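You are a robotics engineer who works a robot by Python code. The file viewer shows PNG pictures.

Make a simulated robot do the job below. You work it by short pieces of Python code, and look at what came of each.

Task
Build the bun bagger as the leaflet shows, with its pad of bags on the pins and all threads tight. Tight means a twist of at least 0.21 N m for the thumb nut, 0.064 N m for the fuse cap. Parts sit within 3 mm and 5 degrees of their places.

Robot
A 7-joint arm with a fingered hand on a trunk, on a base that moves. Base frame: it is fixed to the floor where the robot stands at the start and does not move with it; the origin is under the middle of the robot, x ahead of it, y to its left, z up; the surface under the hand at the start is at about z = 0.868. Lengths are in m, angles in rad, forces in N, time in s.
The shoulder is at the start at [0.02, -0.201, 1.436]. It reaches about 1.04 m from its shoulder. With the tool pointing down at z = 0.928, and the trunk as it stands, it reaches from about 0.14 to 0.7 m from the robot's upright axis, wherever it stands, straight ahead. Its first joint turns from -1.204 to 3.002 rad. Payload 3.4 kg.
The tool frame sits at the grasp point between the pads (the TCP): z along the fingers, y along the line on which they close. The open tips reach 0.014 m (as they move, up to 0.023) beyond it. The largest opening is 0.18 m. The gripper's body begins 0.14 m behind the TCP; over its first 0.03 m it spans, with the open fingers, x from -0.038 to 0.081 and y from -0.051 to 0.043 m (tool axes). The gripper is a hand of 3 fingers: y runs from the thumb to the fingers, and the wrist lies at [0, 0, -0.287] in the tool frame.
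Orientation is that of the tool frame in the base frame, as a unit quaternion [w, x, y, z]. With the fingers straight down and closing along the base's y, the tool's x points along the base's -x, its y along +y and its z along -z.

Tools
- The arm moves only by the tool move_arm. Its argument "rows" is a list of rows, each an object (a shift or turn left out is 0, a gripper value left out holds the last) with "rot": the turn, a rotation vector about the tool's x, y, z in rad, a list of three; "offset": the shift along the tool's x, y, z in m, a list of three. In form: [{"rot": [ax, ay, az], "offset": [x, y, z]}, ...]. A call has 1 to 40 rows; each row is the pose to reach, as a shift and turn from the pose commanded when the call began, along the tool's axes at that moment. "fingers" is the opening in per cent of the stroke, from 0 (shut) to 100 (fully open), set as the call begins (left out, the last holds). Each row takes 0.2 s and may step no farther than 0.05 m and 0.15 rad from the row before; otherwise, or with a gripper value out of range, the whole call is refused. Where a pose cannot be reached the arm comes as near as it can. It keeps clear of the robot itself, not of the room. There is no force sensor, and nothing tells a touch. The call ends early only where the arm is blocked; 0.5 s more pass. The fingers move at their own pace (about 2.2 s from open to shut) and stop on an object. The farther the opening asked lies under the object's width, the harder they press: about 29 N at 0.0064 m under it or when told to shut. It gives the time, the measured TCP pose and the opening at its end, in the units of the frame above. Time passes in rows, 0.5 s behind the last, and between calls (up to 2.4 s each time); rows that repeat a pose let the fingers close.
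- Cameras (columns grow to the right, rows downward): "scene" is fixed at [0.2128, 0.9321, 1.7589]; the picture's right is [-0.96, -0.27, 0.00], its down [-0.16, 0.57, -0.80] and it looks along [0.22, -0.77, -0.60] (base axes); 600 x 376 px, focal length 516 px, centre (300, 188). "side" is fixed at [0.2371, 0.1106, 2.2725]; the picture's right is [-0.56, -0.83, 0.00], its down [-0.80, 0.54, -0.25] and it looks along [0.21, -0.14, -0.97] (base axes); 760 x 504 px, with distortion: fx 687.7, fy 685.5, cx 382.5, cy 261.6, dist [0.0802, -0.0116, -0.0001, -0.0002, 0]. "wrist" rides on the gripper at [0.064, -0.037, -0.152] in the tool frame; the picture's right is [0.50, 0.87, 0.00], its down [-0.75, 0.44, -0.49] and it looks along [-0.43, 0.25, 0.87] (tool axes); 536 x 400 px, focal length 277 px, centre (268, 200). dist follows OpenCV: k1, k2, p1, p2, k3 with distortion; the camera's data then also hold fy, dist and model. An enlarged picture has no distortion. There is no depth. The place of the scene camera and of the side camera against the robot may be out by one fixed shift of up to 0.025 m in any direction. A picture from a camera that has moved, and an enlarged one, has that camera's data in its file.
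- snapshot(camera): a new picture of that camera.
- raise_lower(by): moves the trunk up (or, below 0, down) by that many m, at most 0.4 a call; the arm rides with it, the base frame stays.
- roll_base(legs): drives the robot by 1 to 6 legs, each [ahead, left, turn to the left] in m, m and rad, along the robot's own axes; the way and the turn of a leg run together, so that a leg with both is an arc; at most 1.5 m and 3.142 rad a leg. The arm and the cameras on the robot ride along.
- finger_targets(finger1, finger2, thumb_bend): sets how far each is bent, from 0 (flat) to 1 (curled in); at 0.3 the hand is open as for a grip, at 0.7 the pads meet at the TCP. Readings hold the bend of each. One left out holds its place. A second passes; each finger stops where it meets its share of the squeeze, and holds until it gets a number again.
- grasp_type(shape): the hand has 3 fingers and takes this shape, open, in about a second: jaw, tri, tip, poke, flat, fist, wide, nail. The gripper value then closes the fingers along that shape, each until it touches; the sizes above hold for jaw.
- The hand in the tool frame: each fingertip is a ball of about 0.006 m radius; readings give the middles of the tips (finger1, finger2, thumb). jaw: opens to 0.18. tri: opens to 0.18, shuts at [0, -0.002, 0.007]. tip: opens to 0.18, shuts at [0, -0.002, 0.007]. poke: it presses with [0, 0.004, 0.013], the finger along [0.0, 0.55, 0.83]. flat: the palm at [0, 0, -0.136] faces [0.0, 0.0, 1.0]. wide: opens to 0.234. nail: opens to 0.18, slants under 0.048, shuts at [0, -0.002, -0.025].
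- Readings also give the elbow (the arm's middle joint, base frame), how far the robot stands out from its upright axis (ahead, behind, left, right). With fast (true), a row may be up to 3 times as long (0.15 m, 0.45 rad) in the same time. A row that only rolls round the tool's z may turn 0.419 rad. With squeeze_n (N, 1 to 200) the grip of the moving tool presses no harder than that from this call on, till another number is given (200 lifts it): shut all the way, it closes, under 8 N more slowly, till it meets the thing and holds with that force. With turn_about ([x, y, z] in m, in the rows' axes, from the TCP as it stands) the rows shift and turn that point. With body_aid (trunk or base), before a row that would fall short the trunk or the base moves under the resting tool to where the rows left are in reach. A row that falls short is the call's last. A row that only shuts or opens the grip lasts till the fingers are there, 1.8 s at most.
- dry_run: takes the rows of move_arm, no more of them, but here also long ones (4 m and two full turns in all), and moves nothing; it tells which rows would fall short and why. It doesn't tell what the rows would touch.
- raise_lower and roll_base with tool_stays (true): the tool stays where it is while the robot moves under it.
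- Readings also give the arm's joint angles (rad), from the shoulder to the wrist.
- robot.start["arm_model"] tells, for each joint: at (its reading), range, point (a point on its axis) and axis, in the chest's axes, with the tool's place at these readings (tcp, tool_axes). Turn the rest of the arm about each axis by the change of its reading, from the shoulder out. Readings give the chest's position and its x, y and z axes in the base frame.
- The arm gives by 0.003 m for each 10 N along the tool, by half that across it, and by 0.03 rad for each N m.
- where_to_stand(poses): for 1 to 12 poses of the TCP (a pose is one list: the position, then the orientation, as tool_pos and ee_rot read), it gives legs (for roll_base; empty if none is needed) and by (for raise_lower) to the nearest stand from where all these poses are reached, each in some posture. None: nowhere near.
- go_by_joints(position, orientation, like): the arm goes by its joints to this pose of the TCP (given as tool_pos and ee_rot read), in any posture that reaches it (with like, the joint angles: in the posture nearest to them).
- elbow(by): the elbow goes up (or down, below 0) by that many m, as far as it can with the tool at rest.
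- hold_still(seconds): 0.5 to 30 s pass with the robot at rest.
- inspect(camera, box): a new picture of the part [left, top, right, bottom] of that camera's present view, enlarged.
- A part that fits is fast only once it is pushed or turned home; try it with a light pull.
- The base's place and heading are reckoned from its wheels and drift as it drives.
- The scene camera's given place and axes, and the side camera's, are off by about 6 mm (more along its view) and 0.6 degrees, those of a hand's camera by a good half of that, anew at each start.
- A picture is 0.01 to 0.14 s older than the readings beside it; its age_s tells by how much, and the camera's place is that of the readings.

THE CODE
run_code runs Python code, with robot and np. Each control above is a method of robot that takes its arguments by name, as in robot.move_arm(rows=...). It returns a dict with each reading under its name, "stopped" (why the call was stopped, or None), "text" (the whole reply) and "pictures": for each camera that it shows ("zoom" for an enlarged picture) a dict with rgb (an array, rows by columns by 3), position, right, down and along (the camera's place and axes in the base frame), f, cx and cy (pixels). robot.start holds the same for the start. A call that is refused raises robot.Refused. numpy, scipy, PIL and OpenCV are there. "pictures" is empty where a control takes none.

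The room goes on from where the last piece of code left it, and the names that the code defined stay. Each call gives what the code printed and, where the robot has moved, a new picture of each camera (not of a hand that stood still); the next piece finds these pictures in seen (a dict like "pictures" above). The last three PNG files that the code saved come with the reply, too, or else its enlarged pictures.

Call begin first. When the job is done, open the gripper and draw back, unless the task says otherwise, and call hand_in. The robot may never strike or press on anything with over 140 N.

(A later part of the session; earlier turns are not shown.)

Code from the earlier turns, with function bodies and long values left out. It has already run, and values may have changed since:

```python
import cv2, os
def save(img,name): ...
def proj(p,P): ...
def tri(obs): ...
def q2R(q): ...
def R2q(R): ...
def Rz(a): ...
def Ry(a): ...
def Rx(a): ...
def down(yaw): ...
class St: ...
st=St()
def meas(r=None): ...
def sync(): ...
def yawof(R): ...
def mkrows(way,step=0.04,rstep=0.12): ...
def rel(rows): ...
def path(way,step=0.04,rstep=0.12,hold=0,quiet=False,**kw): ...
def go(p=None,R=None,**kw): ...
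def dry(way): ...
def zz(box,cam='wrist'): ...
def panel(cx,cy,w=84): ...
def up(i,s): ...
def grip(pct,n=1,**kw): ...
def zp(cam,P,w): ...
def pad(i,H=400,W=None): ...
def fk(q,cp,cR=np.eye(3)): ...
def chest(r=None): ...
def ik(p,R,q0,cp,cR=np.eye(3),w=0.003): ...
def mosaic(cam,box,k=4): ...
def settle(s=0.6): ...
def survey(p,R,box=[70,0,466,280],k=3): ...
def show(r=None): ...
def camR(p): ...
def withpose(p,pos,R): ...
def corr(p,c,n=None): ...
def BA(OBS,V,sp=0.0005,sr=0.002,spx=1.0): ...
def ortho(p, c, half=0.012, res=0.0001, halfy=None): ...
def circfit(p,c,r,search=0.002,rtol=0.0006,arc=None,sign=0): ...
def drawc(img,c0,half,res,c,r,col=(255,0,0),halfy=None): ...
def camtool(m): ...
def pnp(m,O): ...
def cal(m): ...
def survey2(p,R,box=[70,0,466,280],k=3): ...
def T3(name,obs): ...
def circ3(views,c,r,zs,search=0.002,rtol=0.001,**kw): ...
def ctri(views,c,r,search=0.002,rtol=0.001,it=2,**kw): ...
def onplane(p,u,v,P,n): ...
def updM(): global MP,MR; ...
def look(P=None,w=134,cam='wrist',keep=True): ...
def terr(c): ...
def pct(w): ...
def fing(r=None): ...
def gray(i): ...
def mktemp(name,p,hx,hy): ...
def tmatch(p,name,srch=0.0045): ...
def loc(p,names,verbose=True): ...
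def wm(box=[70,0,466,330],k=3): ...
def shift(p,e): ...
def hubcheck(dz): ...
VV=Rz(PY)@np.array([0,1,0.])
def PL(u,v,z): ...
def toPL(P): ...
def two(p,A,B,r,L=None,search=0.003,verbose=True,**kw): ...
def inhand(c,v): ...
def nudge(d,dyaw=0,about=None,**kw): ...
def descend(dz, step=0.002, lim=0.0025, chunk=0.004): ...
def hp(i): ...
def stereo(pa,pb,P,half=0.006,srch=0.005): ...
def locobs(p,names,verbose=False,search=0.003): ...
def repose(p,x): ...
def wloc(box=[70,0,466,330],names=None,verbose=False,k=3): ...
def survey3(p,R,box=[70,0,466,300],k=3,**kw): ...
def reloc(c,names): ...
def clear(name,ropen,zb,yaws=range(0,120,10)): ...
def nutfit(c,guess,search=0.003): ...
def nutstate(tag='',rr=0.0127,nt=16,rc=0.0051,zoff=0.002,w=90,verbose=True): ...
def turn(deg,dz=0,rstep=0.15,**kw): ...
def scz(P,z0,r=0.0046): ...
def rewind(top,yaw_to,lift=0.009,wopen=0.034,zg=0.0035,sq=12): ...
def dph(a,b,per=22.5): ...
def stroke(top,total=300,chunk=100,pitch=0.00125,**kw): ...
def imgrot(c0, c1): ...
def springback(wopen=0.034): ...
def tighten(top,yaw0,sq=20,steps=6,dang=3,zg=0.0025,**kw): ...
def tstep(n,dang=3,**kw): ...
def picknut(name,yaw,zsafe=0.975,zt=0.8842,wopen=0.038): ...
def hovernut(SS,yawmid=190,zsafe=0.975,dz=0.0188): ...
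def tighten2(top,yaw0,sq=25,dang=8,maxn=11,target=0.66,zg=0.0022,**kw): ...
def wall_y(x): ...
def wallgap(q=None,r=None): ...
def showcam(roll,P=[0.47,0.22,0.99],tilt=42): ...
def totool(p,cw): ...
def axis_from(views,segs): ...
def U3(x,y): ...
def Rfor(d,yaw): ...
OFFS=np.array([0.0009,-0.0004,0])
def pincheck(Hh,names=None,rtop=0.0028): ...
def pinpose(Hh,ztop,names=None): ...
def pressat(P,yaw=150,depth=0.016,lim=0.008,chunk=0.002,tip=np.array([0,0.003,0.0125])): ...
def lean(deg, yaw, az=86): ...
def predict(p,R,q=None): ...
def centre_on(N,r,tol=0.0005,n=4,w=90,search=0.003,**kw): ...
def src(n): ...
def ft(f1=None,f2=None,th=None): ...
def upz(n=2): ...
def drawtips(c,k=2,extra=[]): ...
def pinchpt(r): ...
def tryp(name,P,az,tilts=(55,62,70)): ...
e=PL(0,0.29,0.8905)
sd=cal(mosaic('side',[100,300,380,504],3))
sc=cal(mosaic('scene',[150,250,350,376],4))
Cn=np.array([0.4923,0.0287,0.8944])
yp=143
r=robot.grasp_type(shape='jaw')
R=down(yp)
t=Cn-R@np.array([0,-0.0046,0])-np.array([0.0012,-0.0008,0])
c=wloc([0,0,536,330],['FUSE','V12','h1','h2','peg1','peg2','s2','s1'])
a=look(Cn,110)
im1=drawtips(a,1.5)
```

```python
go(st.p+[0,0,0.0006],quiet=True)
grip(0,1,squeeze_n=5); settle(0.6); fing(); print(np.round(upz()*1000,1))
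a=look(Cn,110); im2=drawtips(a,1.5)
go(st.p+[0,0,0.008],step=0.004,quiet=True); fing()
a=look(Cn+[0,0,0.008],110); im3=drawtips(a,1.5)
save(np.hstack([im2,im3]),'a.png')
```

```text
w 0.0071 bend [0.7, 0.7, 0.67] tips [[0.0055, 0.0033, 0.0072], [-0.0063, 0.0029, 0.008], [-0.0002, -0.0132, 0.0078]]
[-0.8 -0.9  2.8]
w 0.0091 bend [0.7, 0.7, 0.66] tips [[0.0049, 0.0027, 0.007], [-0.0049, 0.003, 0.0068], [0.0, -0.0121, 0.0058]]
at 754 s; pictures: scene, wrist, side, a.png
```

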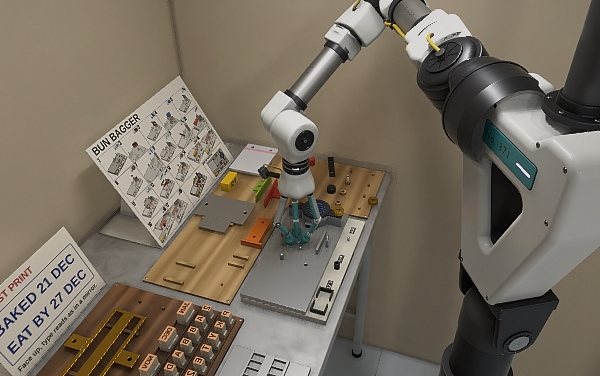

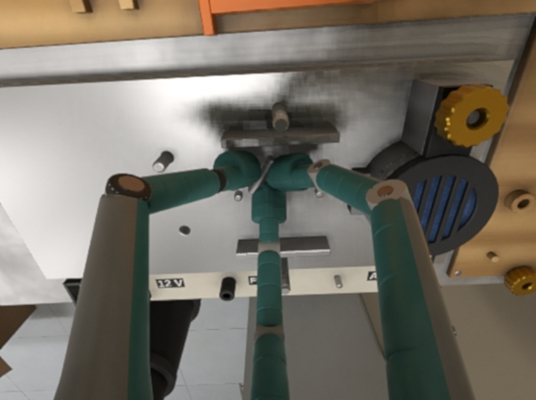

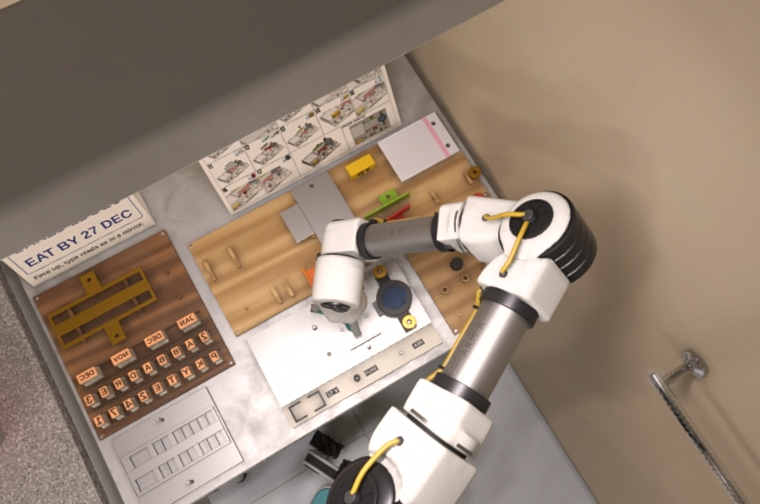

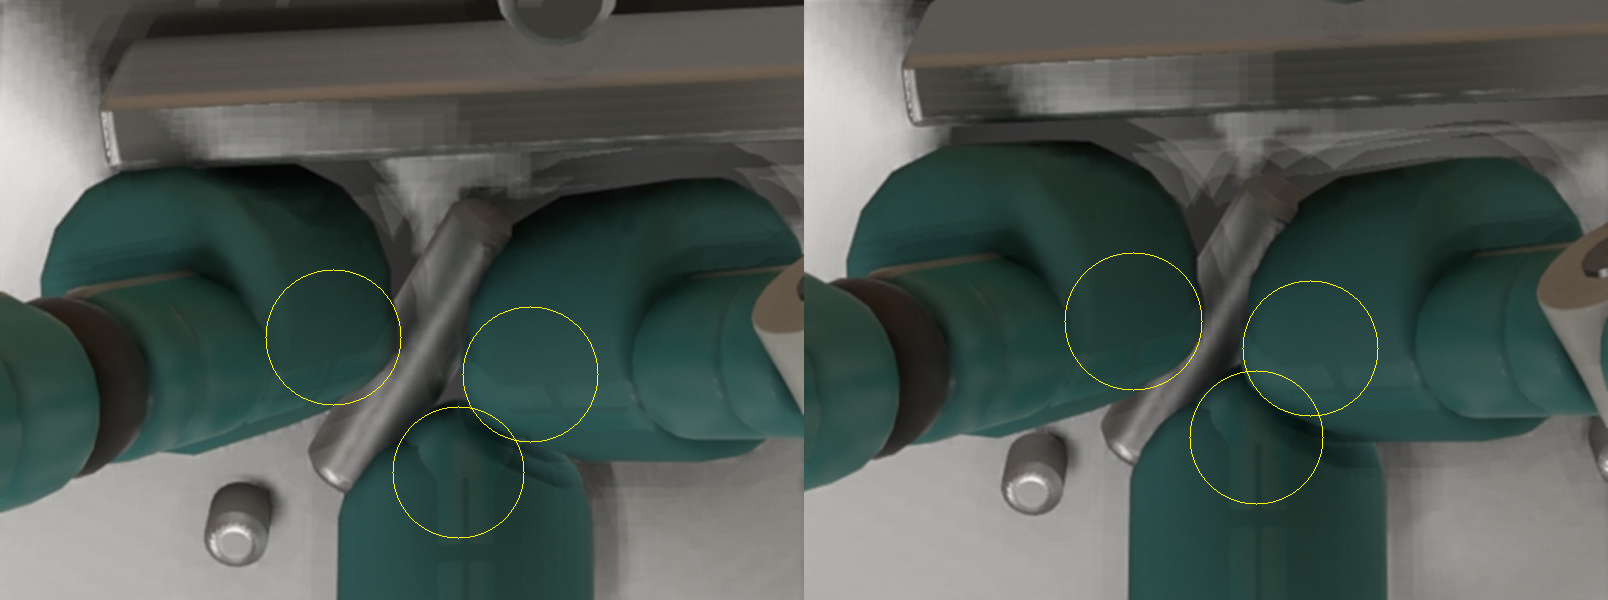

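```python
go(st.p+[0,0,0.012],step=0.006,quiet=True); fing()
go([0.488,0.06,st.p[2]],step=0.02,quiet=True); fing()
a=look(st.p-[0,0,0.01],110); save(drawtips(a,1.5),'a.png')
cs=look(st.p-[0,0,0.01],70,'scene'); save(up(cs['rgb'],1.5),'b.png')
```

```text
w 0.0091 bend [0.7, 0.7, 0.66] tips [[0.0049, 0.0027, 0.007], [-0.0049, 0.003, 0.0068], [0.0, -0.0121, 0.0058]]
w 0.0091 bend [0.7, 0.7, 0.66] tips [[0.0049, 0.0027, 0.007], [-0.0049, 0.003, 0.0068], [0.0, -0.0121, 0.0058]]
at 755 s; pictures: scene, wrist, side, a.png, b.png
```

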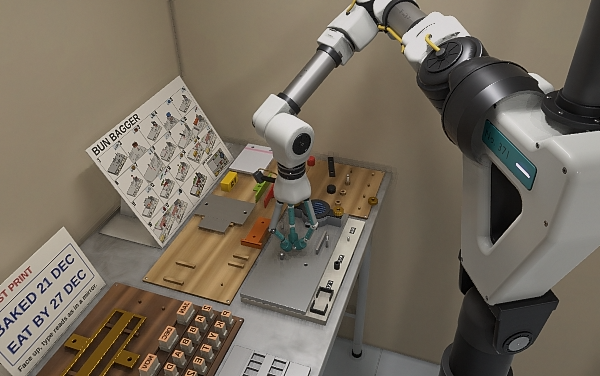

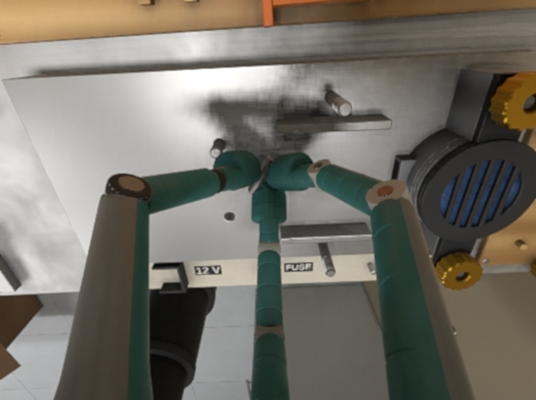

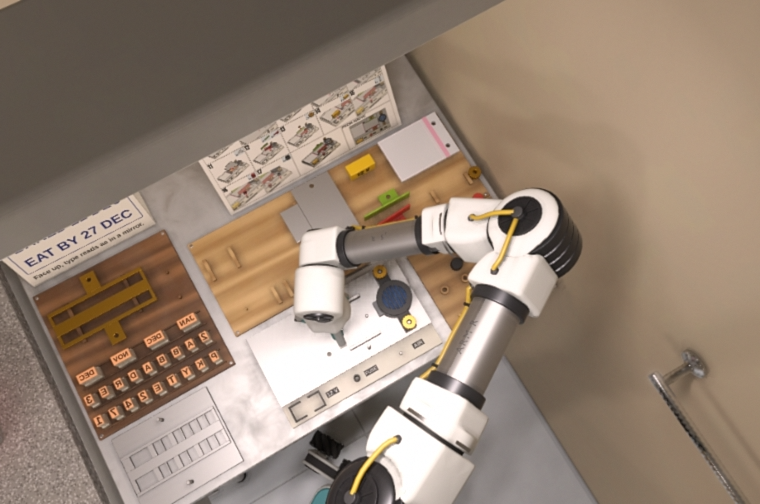

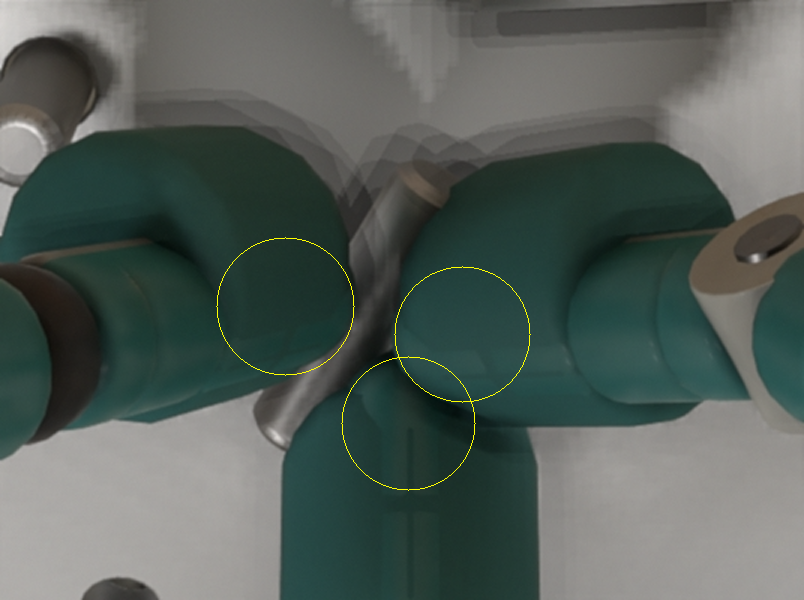

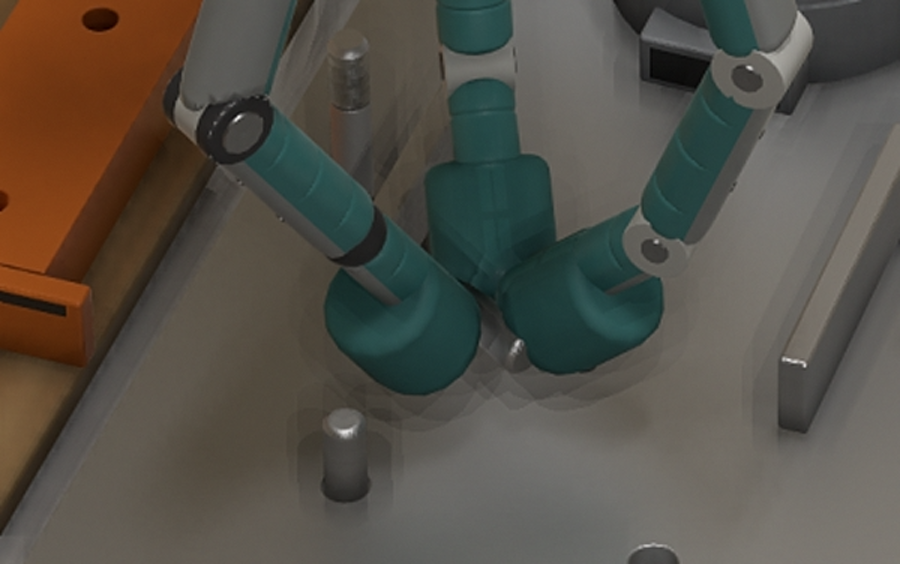

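```python
PIN=np.array([0.0,-0.0045,0.011])
Re=down(85.4); EC=PL(-0.015,0.294-0.0055,0.8944)
t=EC-Re@PIN-OFFS
go([t[0]-0.0,0.13,st.p[2]+0.004],down(115),step=0.025,rstep=0.14,quiet=True)
go([t[0],t[1],st.p[2]],Re,step=0.025,rstep=0.14,quiet=True)
go([t[0],t[1],0.909],step=0.006,quiet=True); settle(0.5); fing()
c=wm([0,0,536,330]); a=look(inhand(c,PIN),110)
E0=PL(-0.015,0.294,0.8944)
save(np.hstack([ortho(a,E0+[0,0,0.0035],0.025,0.0001),ortho(c,E0-[0,0,0.0039],0.025,0.0001)]),'a.png'); print(toPL(inhand(c,PIN)))
cs=look(E0,60,'scene'); save(up(cs['rgb'],1.5),'b.png')
```

```text
w 0.0091 bend [0.7, 0.7, 0.66] tips [[0.0049, 0.0027, 0.007], [-0.0049, 0.003, 0.0068], [0.0, -0.0121, 0.0058]]
[-0.01505535  0.28842239  0.8988742 ]
at 760 s; pictures: scene, wrist, side, a.png, b.png
```

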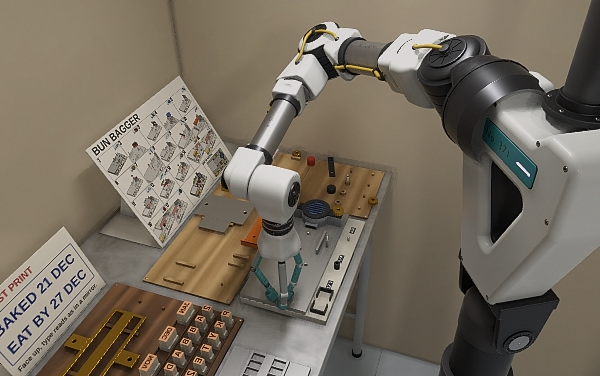

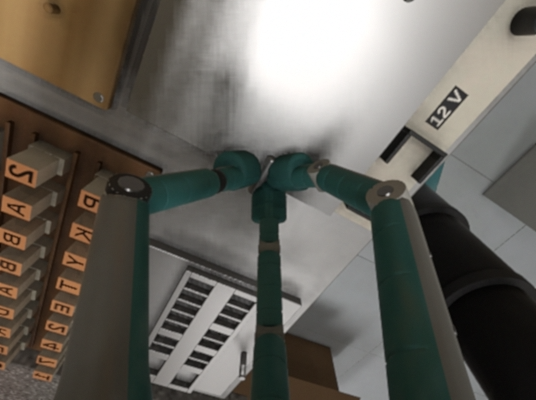

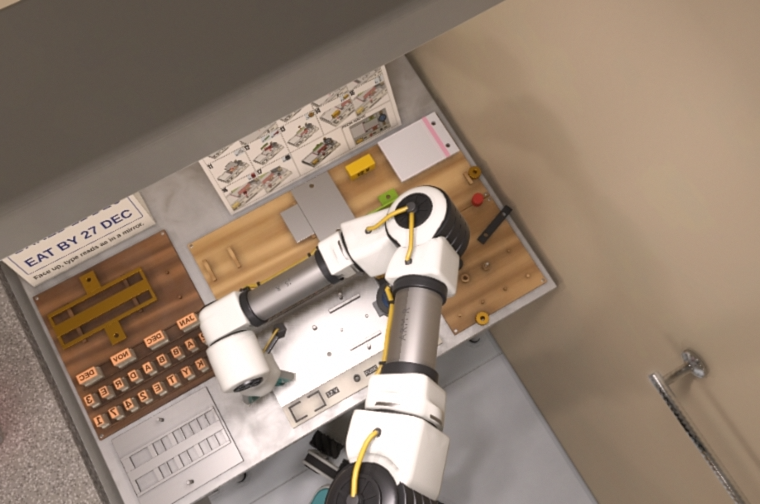

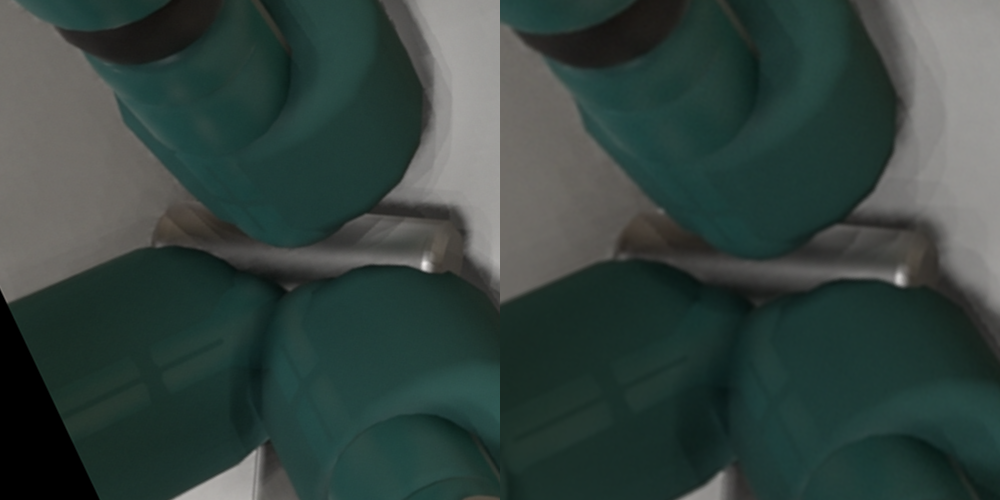

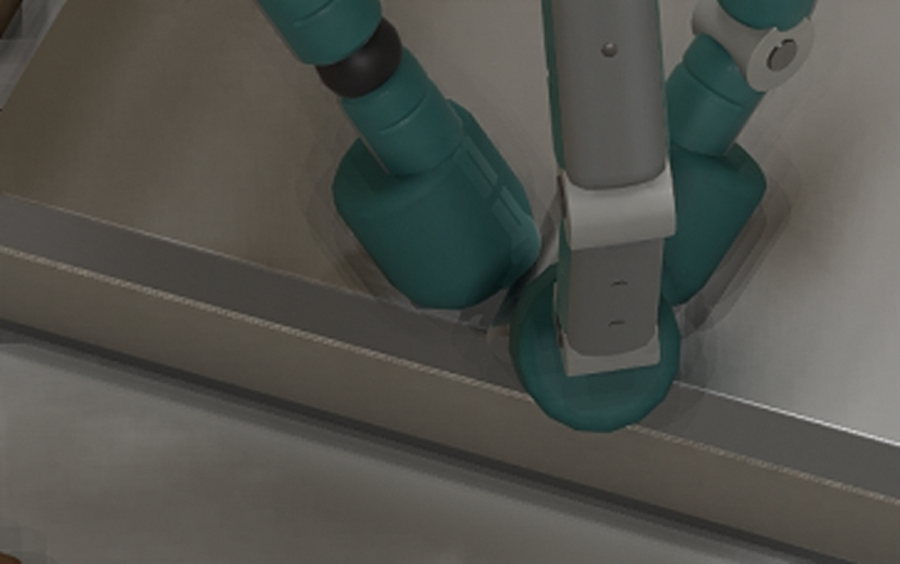

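```python
go(st.p+VV*0.0012+[0,0,-0.003],step=0.002,quiet=True); print(np.round(upz()*1000,1)); fing()
go(st.p+[0,0,-0.0012],step=0.001,quiet=True); print(np.round(upz()*1000,1)); fing()
a=look(E0,110); im1=ortho(a,E0,0.025,0.0001)
grip(pct(0.016),1); settle(0.5); fing()
a=look(E0,110); im2=ortho(a,E0,0.025,0.0001)
grip(pct(0.04),1); settle(0.8)
a=look(E0,110); im3=ortho(a,E0,0.025,0.0001)
cs=look(E0,60,'scene'); save(up(cs['rgb'],1.5),'b.png')
save(np.hstack([im1,im2,im3]),'a.png')
```

```text
[ 0.1 -0.4  0.9]
w 0.0091 bend [0.7, 0.7, 0.66] tips [[0.0049, 0.0027, 0.007], [-0.0049, 0.003, 0.0068], [0.0, -0.0121, 0.0058]]
[ 0.3 -0.   1.9]
w 0.0083 bend [0.71, 0.71, 0.67] tips [[0.0044, 0.0026, 0.0059], [-0.0036, 0.0019, 0.0053], [-0.0006, -0.0102, 0.0064]]
w 0.0173 bend [0.66, 0.66, 0.66] tips [[0.0148, 0.0076, 0.0074], [-0.0131, 0.0071, 0.0068], [0.0004, -0.0145, 0.0063]]
at 765 s; pictures: scene, wrist, side, b.png, a.png
```

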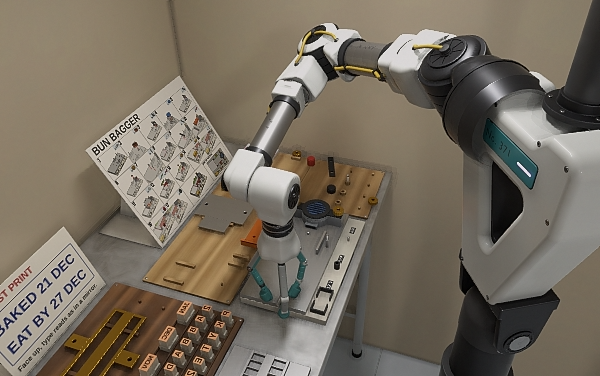

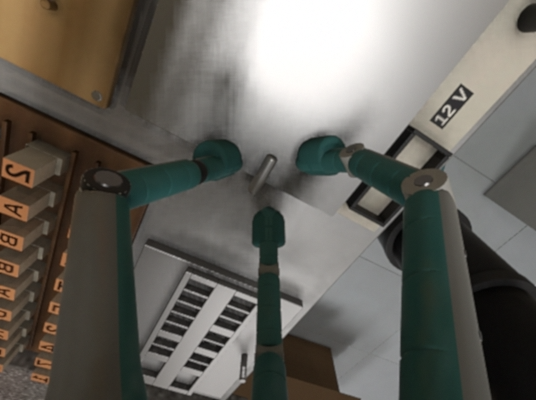

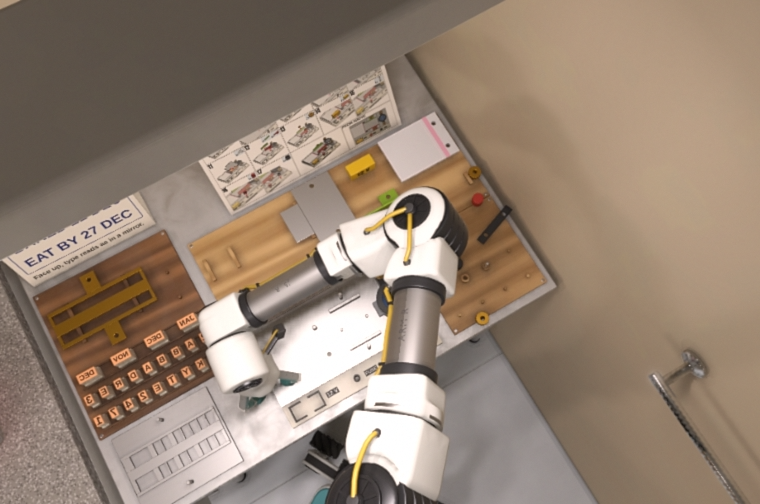

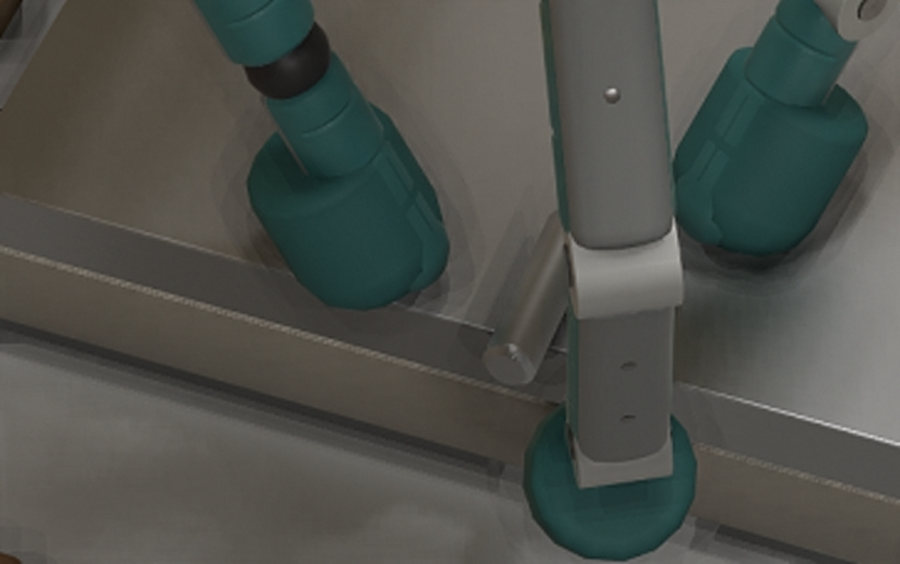

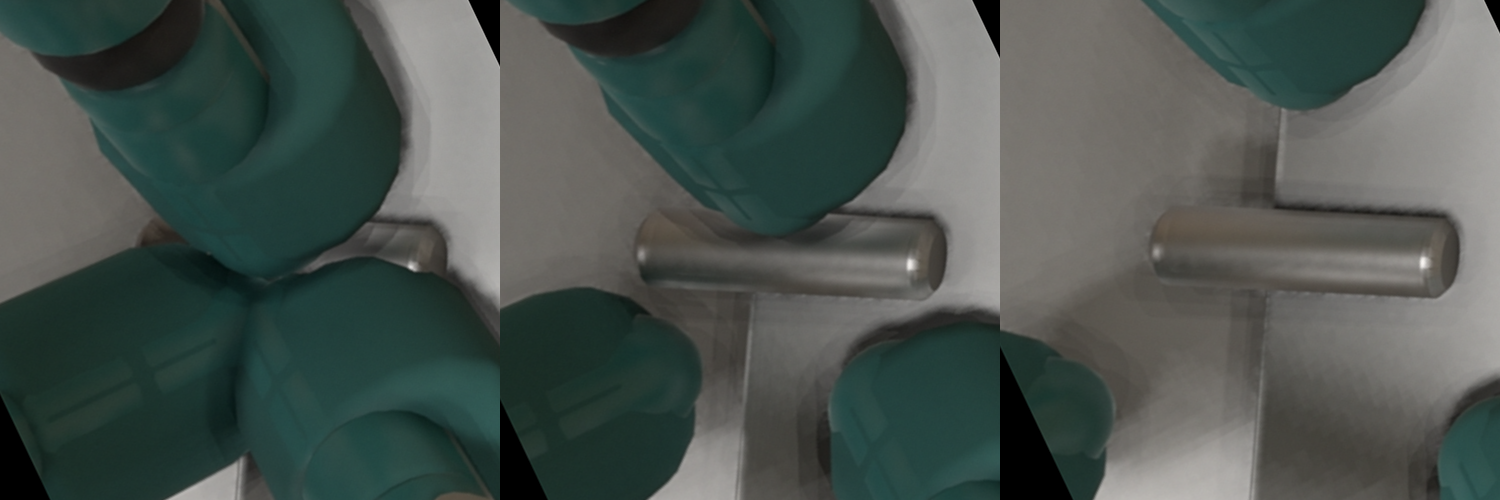

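```python
def endpos(P,w=50):
    cs=look(P,w,'scene'); return ortho(cs,P,0.012,0.0001)
Pin_in=E0+np.array([-0.0007,-0.0197,0]); Pout=E0+np.array([0.0003,0.0093,0])
axp=(Pout-Pin_in)/np.linalg.norm(Pout-Pin_in); print(axp)
go(st.p+[0,0,0.02],step=0.01,quiet=True)
t=Pin_in-axp*0.014-OFFS
go([t[0],t[1],st.p[2]],down(118),fingers=0,squeeze_n=200,quiet=True); settle(0.5)
go([t[0],t[1],0.9052],step=0.005,quiet=True); settle(0.5); print(np.round(upz()*1000,1))
cs0=look(Pout,50,'scene'); o0=ortho(cs0,Pout,0.012,0.0001)
def track():
    cs=look(Pout,50,'scene'); o=ortho(cs,Pout,0.012,0.0001)
    g=lambda x:cv2.GaussianBlur(x.astype(np.float32).mean(2),(0,0),1.5)
    m=cv2.matchTemplate(g(o),g(o0)[70:170,70:160],cv2.TM_CCOEFF_NORMED); _,s,_,l=cv2.minMaxLoc(m)
    print('moved y %.1f x %.1f s %.2f'%(-(l[0]-70)/10,-(l[1]-70)/10,s)); return -(l[0]-70)/10,o
ims=[o0]; tot=0
for k in range(12):
    go(st.p+axp*0.001,step=0.0005,quiet=True); m,o=track(); ims.append(o)
    if m>0.7: break
a=look(E0,110); save(ortho(a,E0,0.025,0.0001),'b.png')
save(np.hstack([ims[0]]+ims[-3:]),'a.png')
```

```text
[0.03446228 0.999406   0.        ]
[ 1.  -0.6 -0.2]
moved y 0.0 x 0.0 s 1.00
moved y 0.0 x 0.0 s 1.00
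moved y 0.0 x 0.0 s 1.00
moved y 0.0 x 0.0 s 1.00
moved y 0.0 x 0.0 s 1.00
moved y 0.0 x 0.0 s 1.00
moved y 0.0 x 0.0 s 1.00
moved y 0.0 x 0.0 s 1.00
moved y 0.0 x 0.0 s 0.99
moved y 0.0 x 0.0 s 0.99
moved y 0.0 x 0.0 s 0.99
moved y 0.5 x 0.5 s 0.76
at 779 s; pictures: scene, wrist, side, b.png, a.png
```

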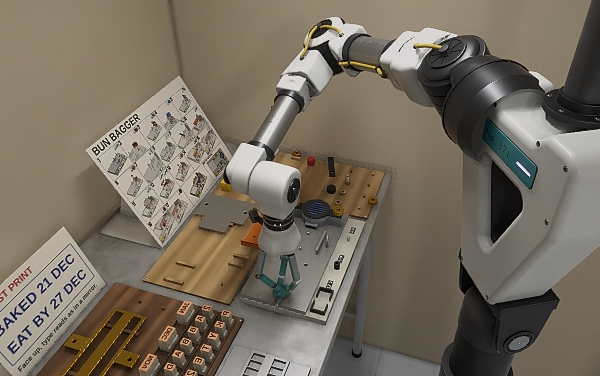

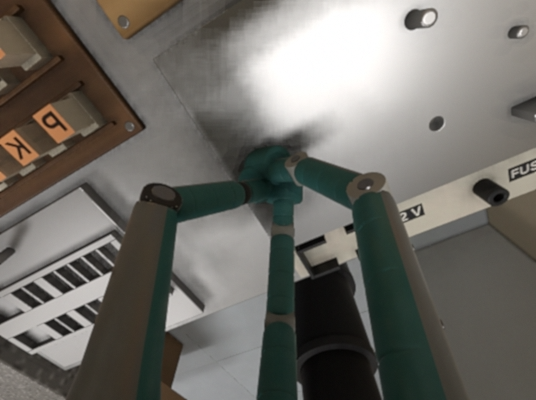

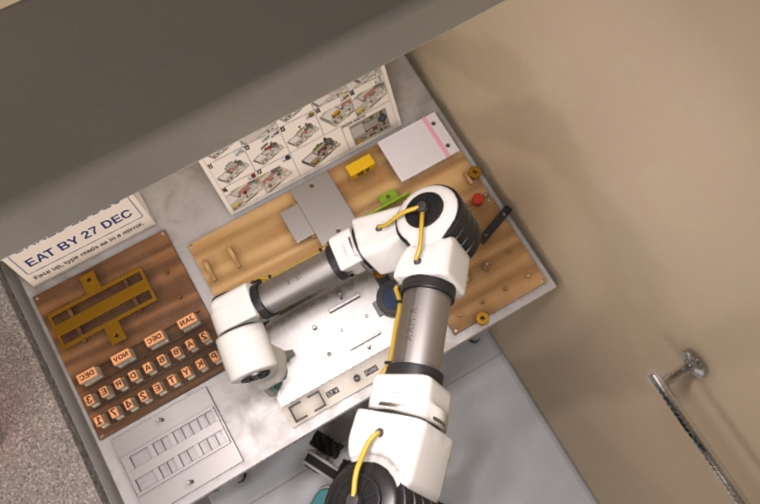

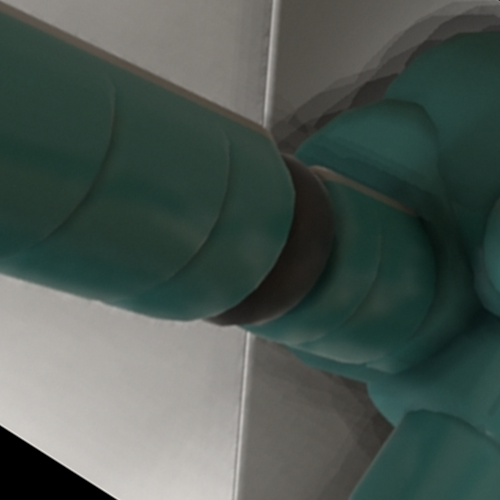

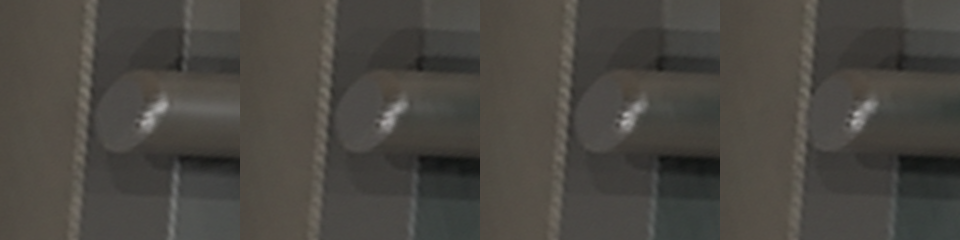

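```python
fing(); ims=[o0]
for k in range(2):
    go(st.p+axp*0.001,step=0.0005,quiet=True); m,o=track(); ims.append(o)
save(up(np.hstack(ims),2),'a.png')
```

```text
w 0.0 bend [0.73, 0.75, 0.7] tips [[0.0023, -0.0116, 0.0042], [0.0155, 0.0033, 0.0007], [0.0001, 0.0052, 0.0053]]
moved y 2.2 x 0.2 s 0.77
moved y 3.2 x 0.2 s 0.78
at 783 s; pictures: scene, wrist, side, a.png
```

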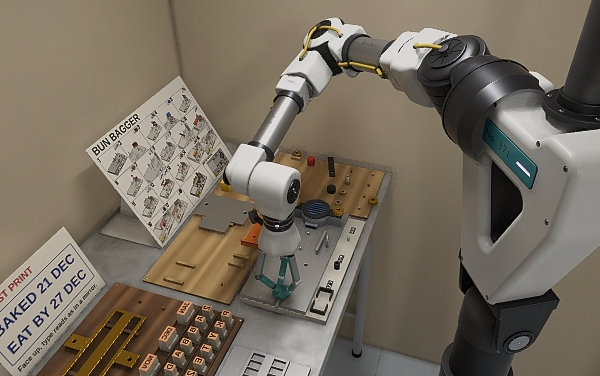

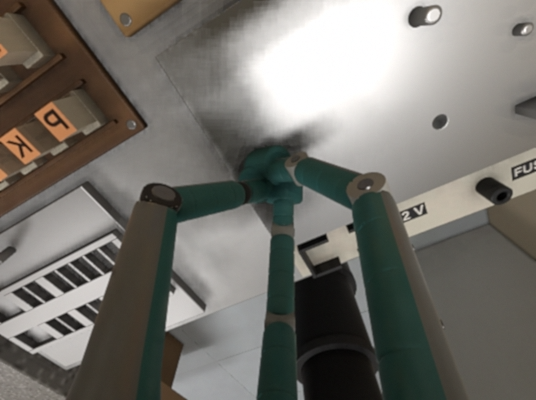

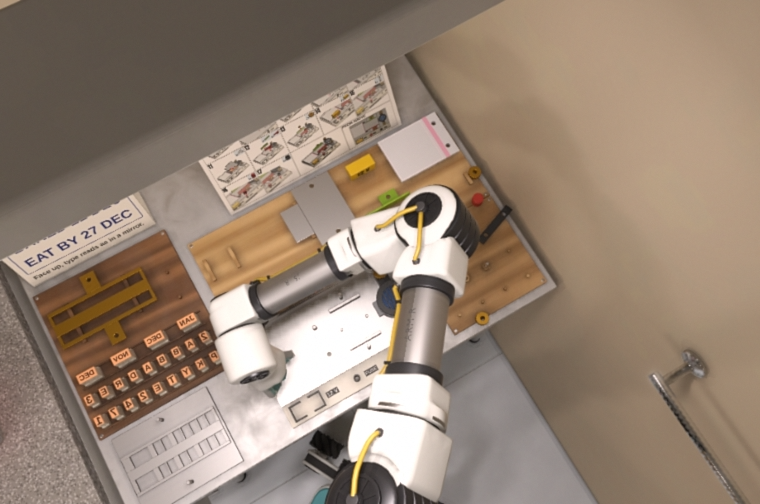

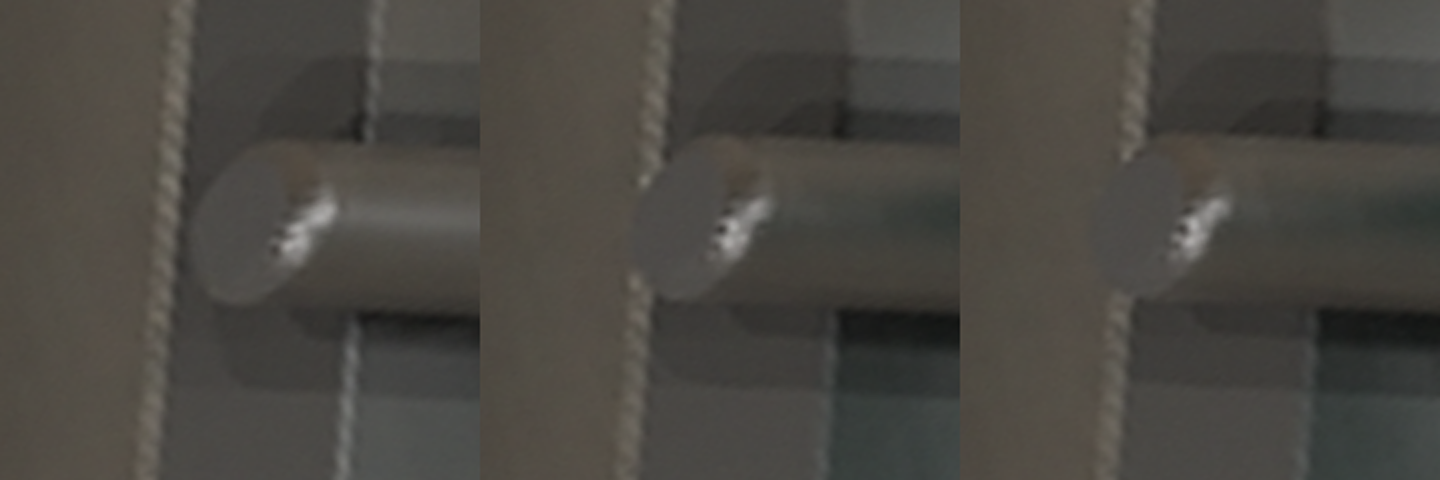

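```python
go(st.p-axp*0.01,step=0.003,quiet=True)
go(st.p+[0,0,0.025],step=0.01,quiet=True)
grip(pct(0.045),1)
go([E0[0],E0[1]+0.003,0.925],down(118),quiet=True); settle(0.8)
a=look(E0,110); cs=look(E0,60,'scene')
save(np.hstack([ortho(a,E0,0.025,0.0001),ortho(a,E0-[0,0,0.0039],0.025,0.0001),ortho(cs,E0,0.025,0.0001),ortho(cs,E0-[0,0,0.0039],0.025,0.0001)]),'a.png'); print(E0)
```

```text
[0.475511   0.22281506 0.8944    ]
at 790 s; pictures: scene, wrist, side, a.png
```

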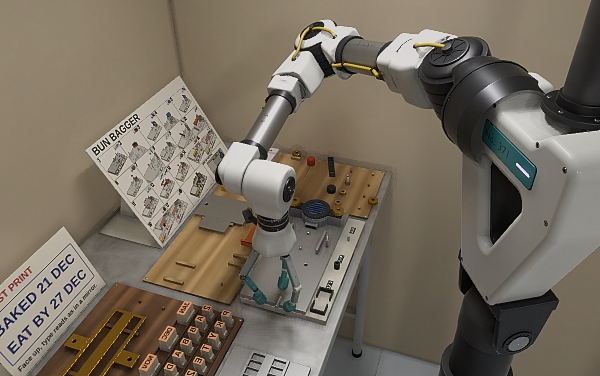

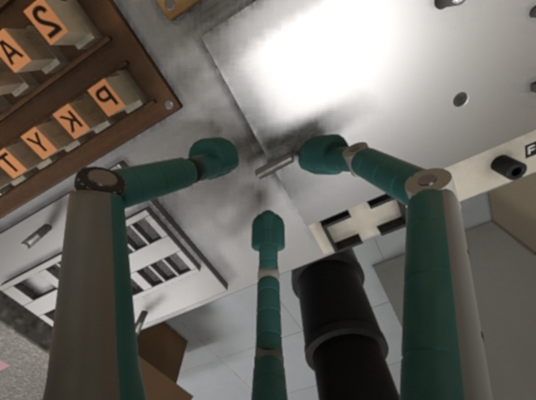

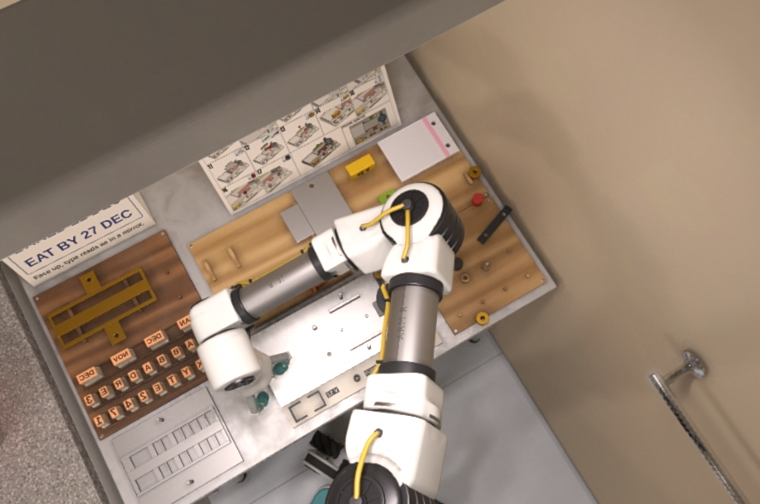

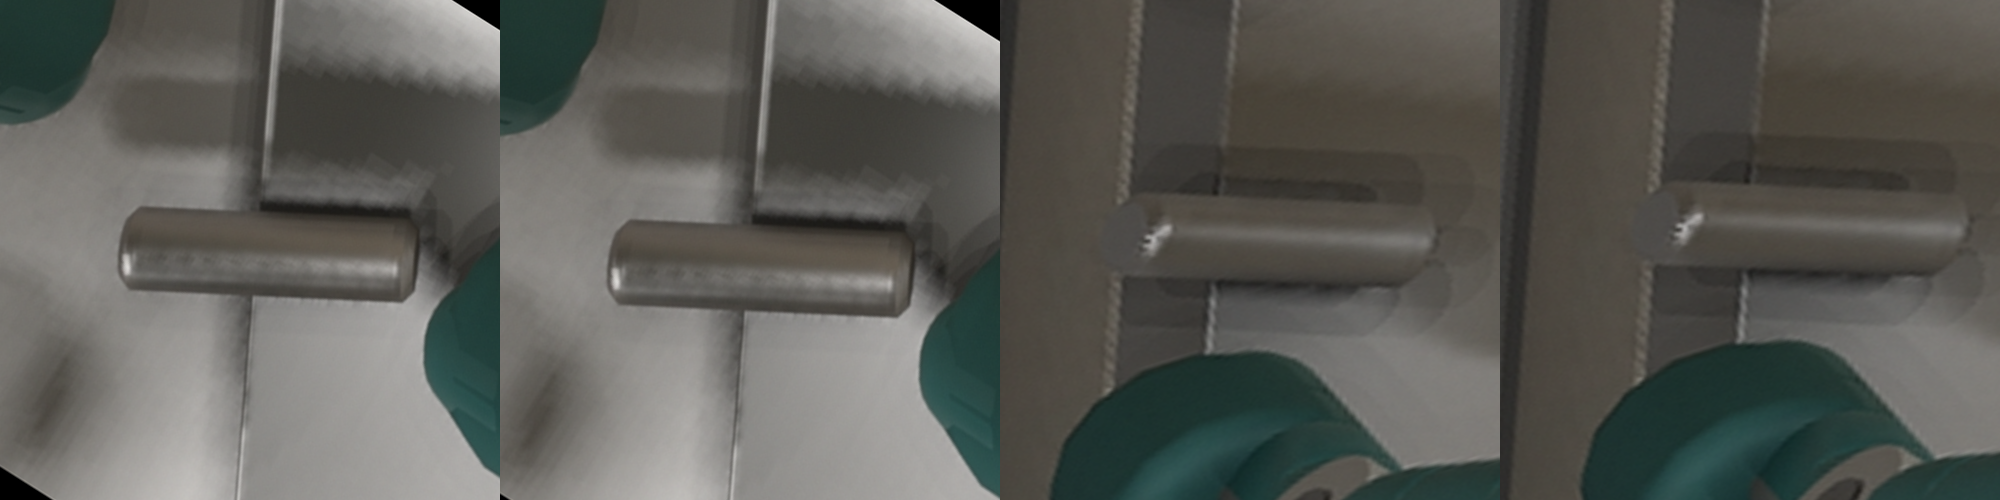

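```python
yw=-2.7; axp=np.array([-np.sin(np.radians(yw)),np.cos(np.radians(yw)),0])
Pout=E0+np.array([0.0007,0.0125,0]); TH=70
Rp=lean(TH,yw+120,az=yw+90); CH=np.array([0,0,0.007])
T0=Pout-axp*0.0065-Rp@CH
dry([(T0+axp*0.015+[0,0,0.06],lean(35,yw+120,az=yw+90)),(T0+axp*0.015+[0,0,0.05],Rp),(T0+axp*0.015,Rp),(T0,Rp)])
go(st.p+[0,0,0.03],quiet=True,fingers=pct(0.022))
go(T0+axp*0.015+[0,0,0.05],Rp,rstep=0.1); settle(0.5)
def lows():
    q=np.array(st.r['joint angles']); p,R,pts,ax=fk(q,*chest()); wr=p-R[:,2]*0.287; a6=ax[5]; e=0.05*np.sqrt(1-a6[2]**2)
    print('wrist',np.round(wr,3),'housing ends',np.round(wr-a6*0.10-[0,0,e],3),np.round(wr+a6*0.06-[0,0,e],3),'elbow',np.round(pts[3],3))
lows()
```

```text
every row is in reach
fingertips at the last pose, as now bent (base frame): [[0.476, 0.219, 0.922], [0.451, 0.235, 0.881], [0.501, 0.232, 0.881]]
t 793.6 p [0.4754 0.2515 0.9472] yaw 146.5 z [-0.044 -0.937 -0.346] w 0.022 err [-1.5  1.1  0.4] rerr [0.23 0.07 0.07] q [ 1.3   0.22 -2.25  1.24 -1.53  2.02  1.12] elb [0.53 0.26 1.29] 
wrist [0.486 0.522 1.049] housing ends [0.585 0.519 0.993] [0.426 0.523 1.003] elbow [0.53  0.265 1.293]
at 794 s; pictures: scene, wrist, side
```

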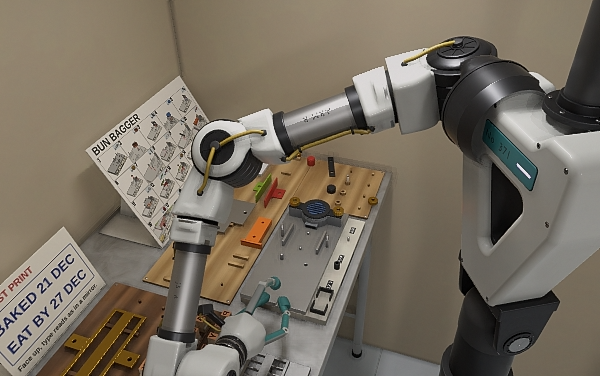

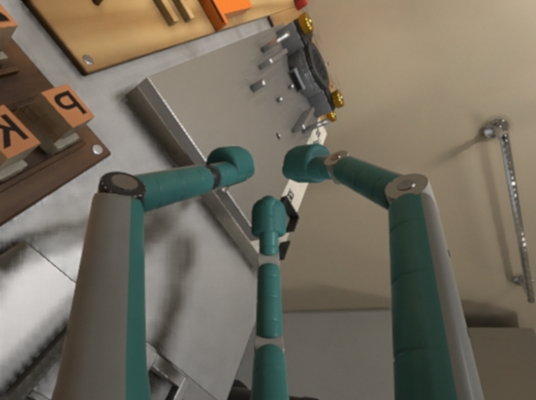

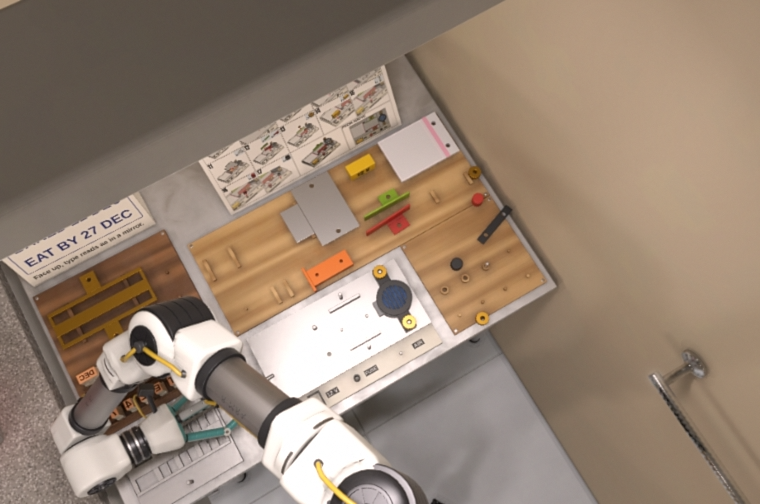

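```python
go(T0+axp*0.015+[0,0,0.02],step=0.01,quiet=True)
go(T0+axp*0.013,step=0.005); settle(0.8); lows()
cw=wloc([0,0,536,330],['h1','peg1','peg2','h2'],verbose=True)
a=look(Pout,110); save(drawtips(a,2,[Pout,Pout-axp*0.029]),'a.png')
cs=look(Pout,60,'scene'); 
im=up(cs['rgb'],2)
for t in st.r['fingertips']:
    P=inhand(a,np.array(t)); u,v=proj(cs,P)[0]*2; rr=cs['f']*0.0065/np.linalg.norm(P-cs['position'])*2; cv2.circle(im,(int(u),int(v)),int(rr),(255,255,0),1)
u,v=proj(cs,Pout)[0]*2; cv2.drawMarker(im,(int(u),int(v)),(255,0,0),cv2.MARKER_CROSS,14,1)
save(im,'b.png'); print(np.round((a['tp']-st.p)*1000,1))
```

```text
t 796.5 p [0.4761 0.2485 0.896 ] yaw 146.8 z [-0.046 -0.94  -0.338] w 0.022 err [-0.7  0.1 -0.8] rerr [-0.23  0.04 -0.11] q [ 1.21  0.16 -2.27  1.09 -1.57  1.97  1.06] elb [0.51 0.28 1.26] 
wrist [0.486 0.52  0.997] housing ends [0.586 0.515 0.946] [0.426 0.522 0.947] elbow [0.511 0.278 1.258]
   h1 [-0.13 -2.93] s 1.10 bad
   peg1 [ 0.12 -1.01] s 1.81 bad
   peg2 [-0.01 -1.08] s 1.88 
   h2 [-0.27 -2.88] s 1.24 
loc [-0.15  1.28 -0.33] [-0.01 -0.01  0.  ] ['peg2', 'h2'] | true tool - cmd [ 0.74 -0.32 -0.67] [-0.18 -0.01  0.03]
[ 0.9 -1.6 -0.4]
at 797 s; pictures: scene, wrist, side, a.png, b.png
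```

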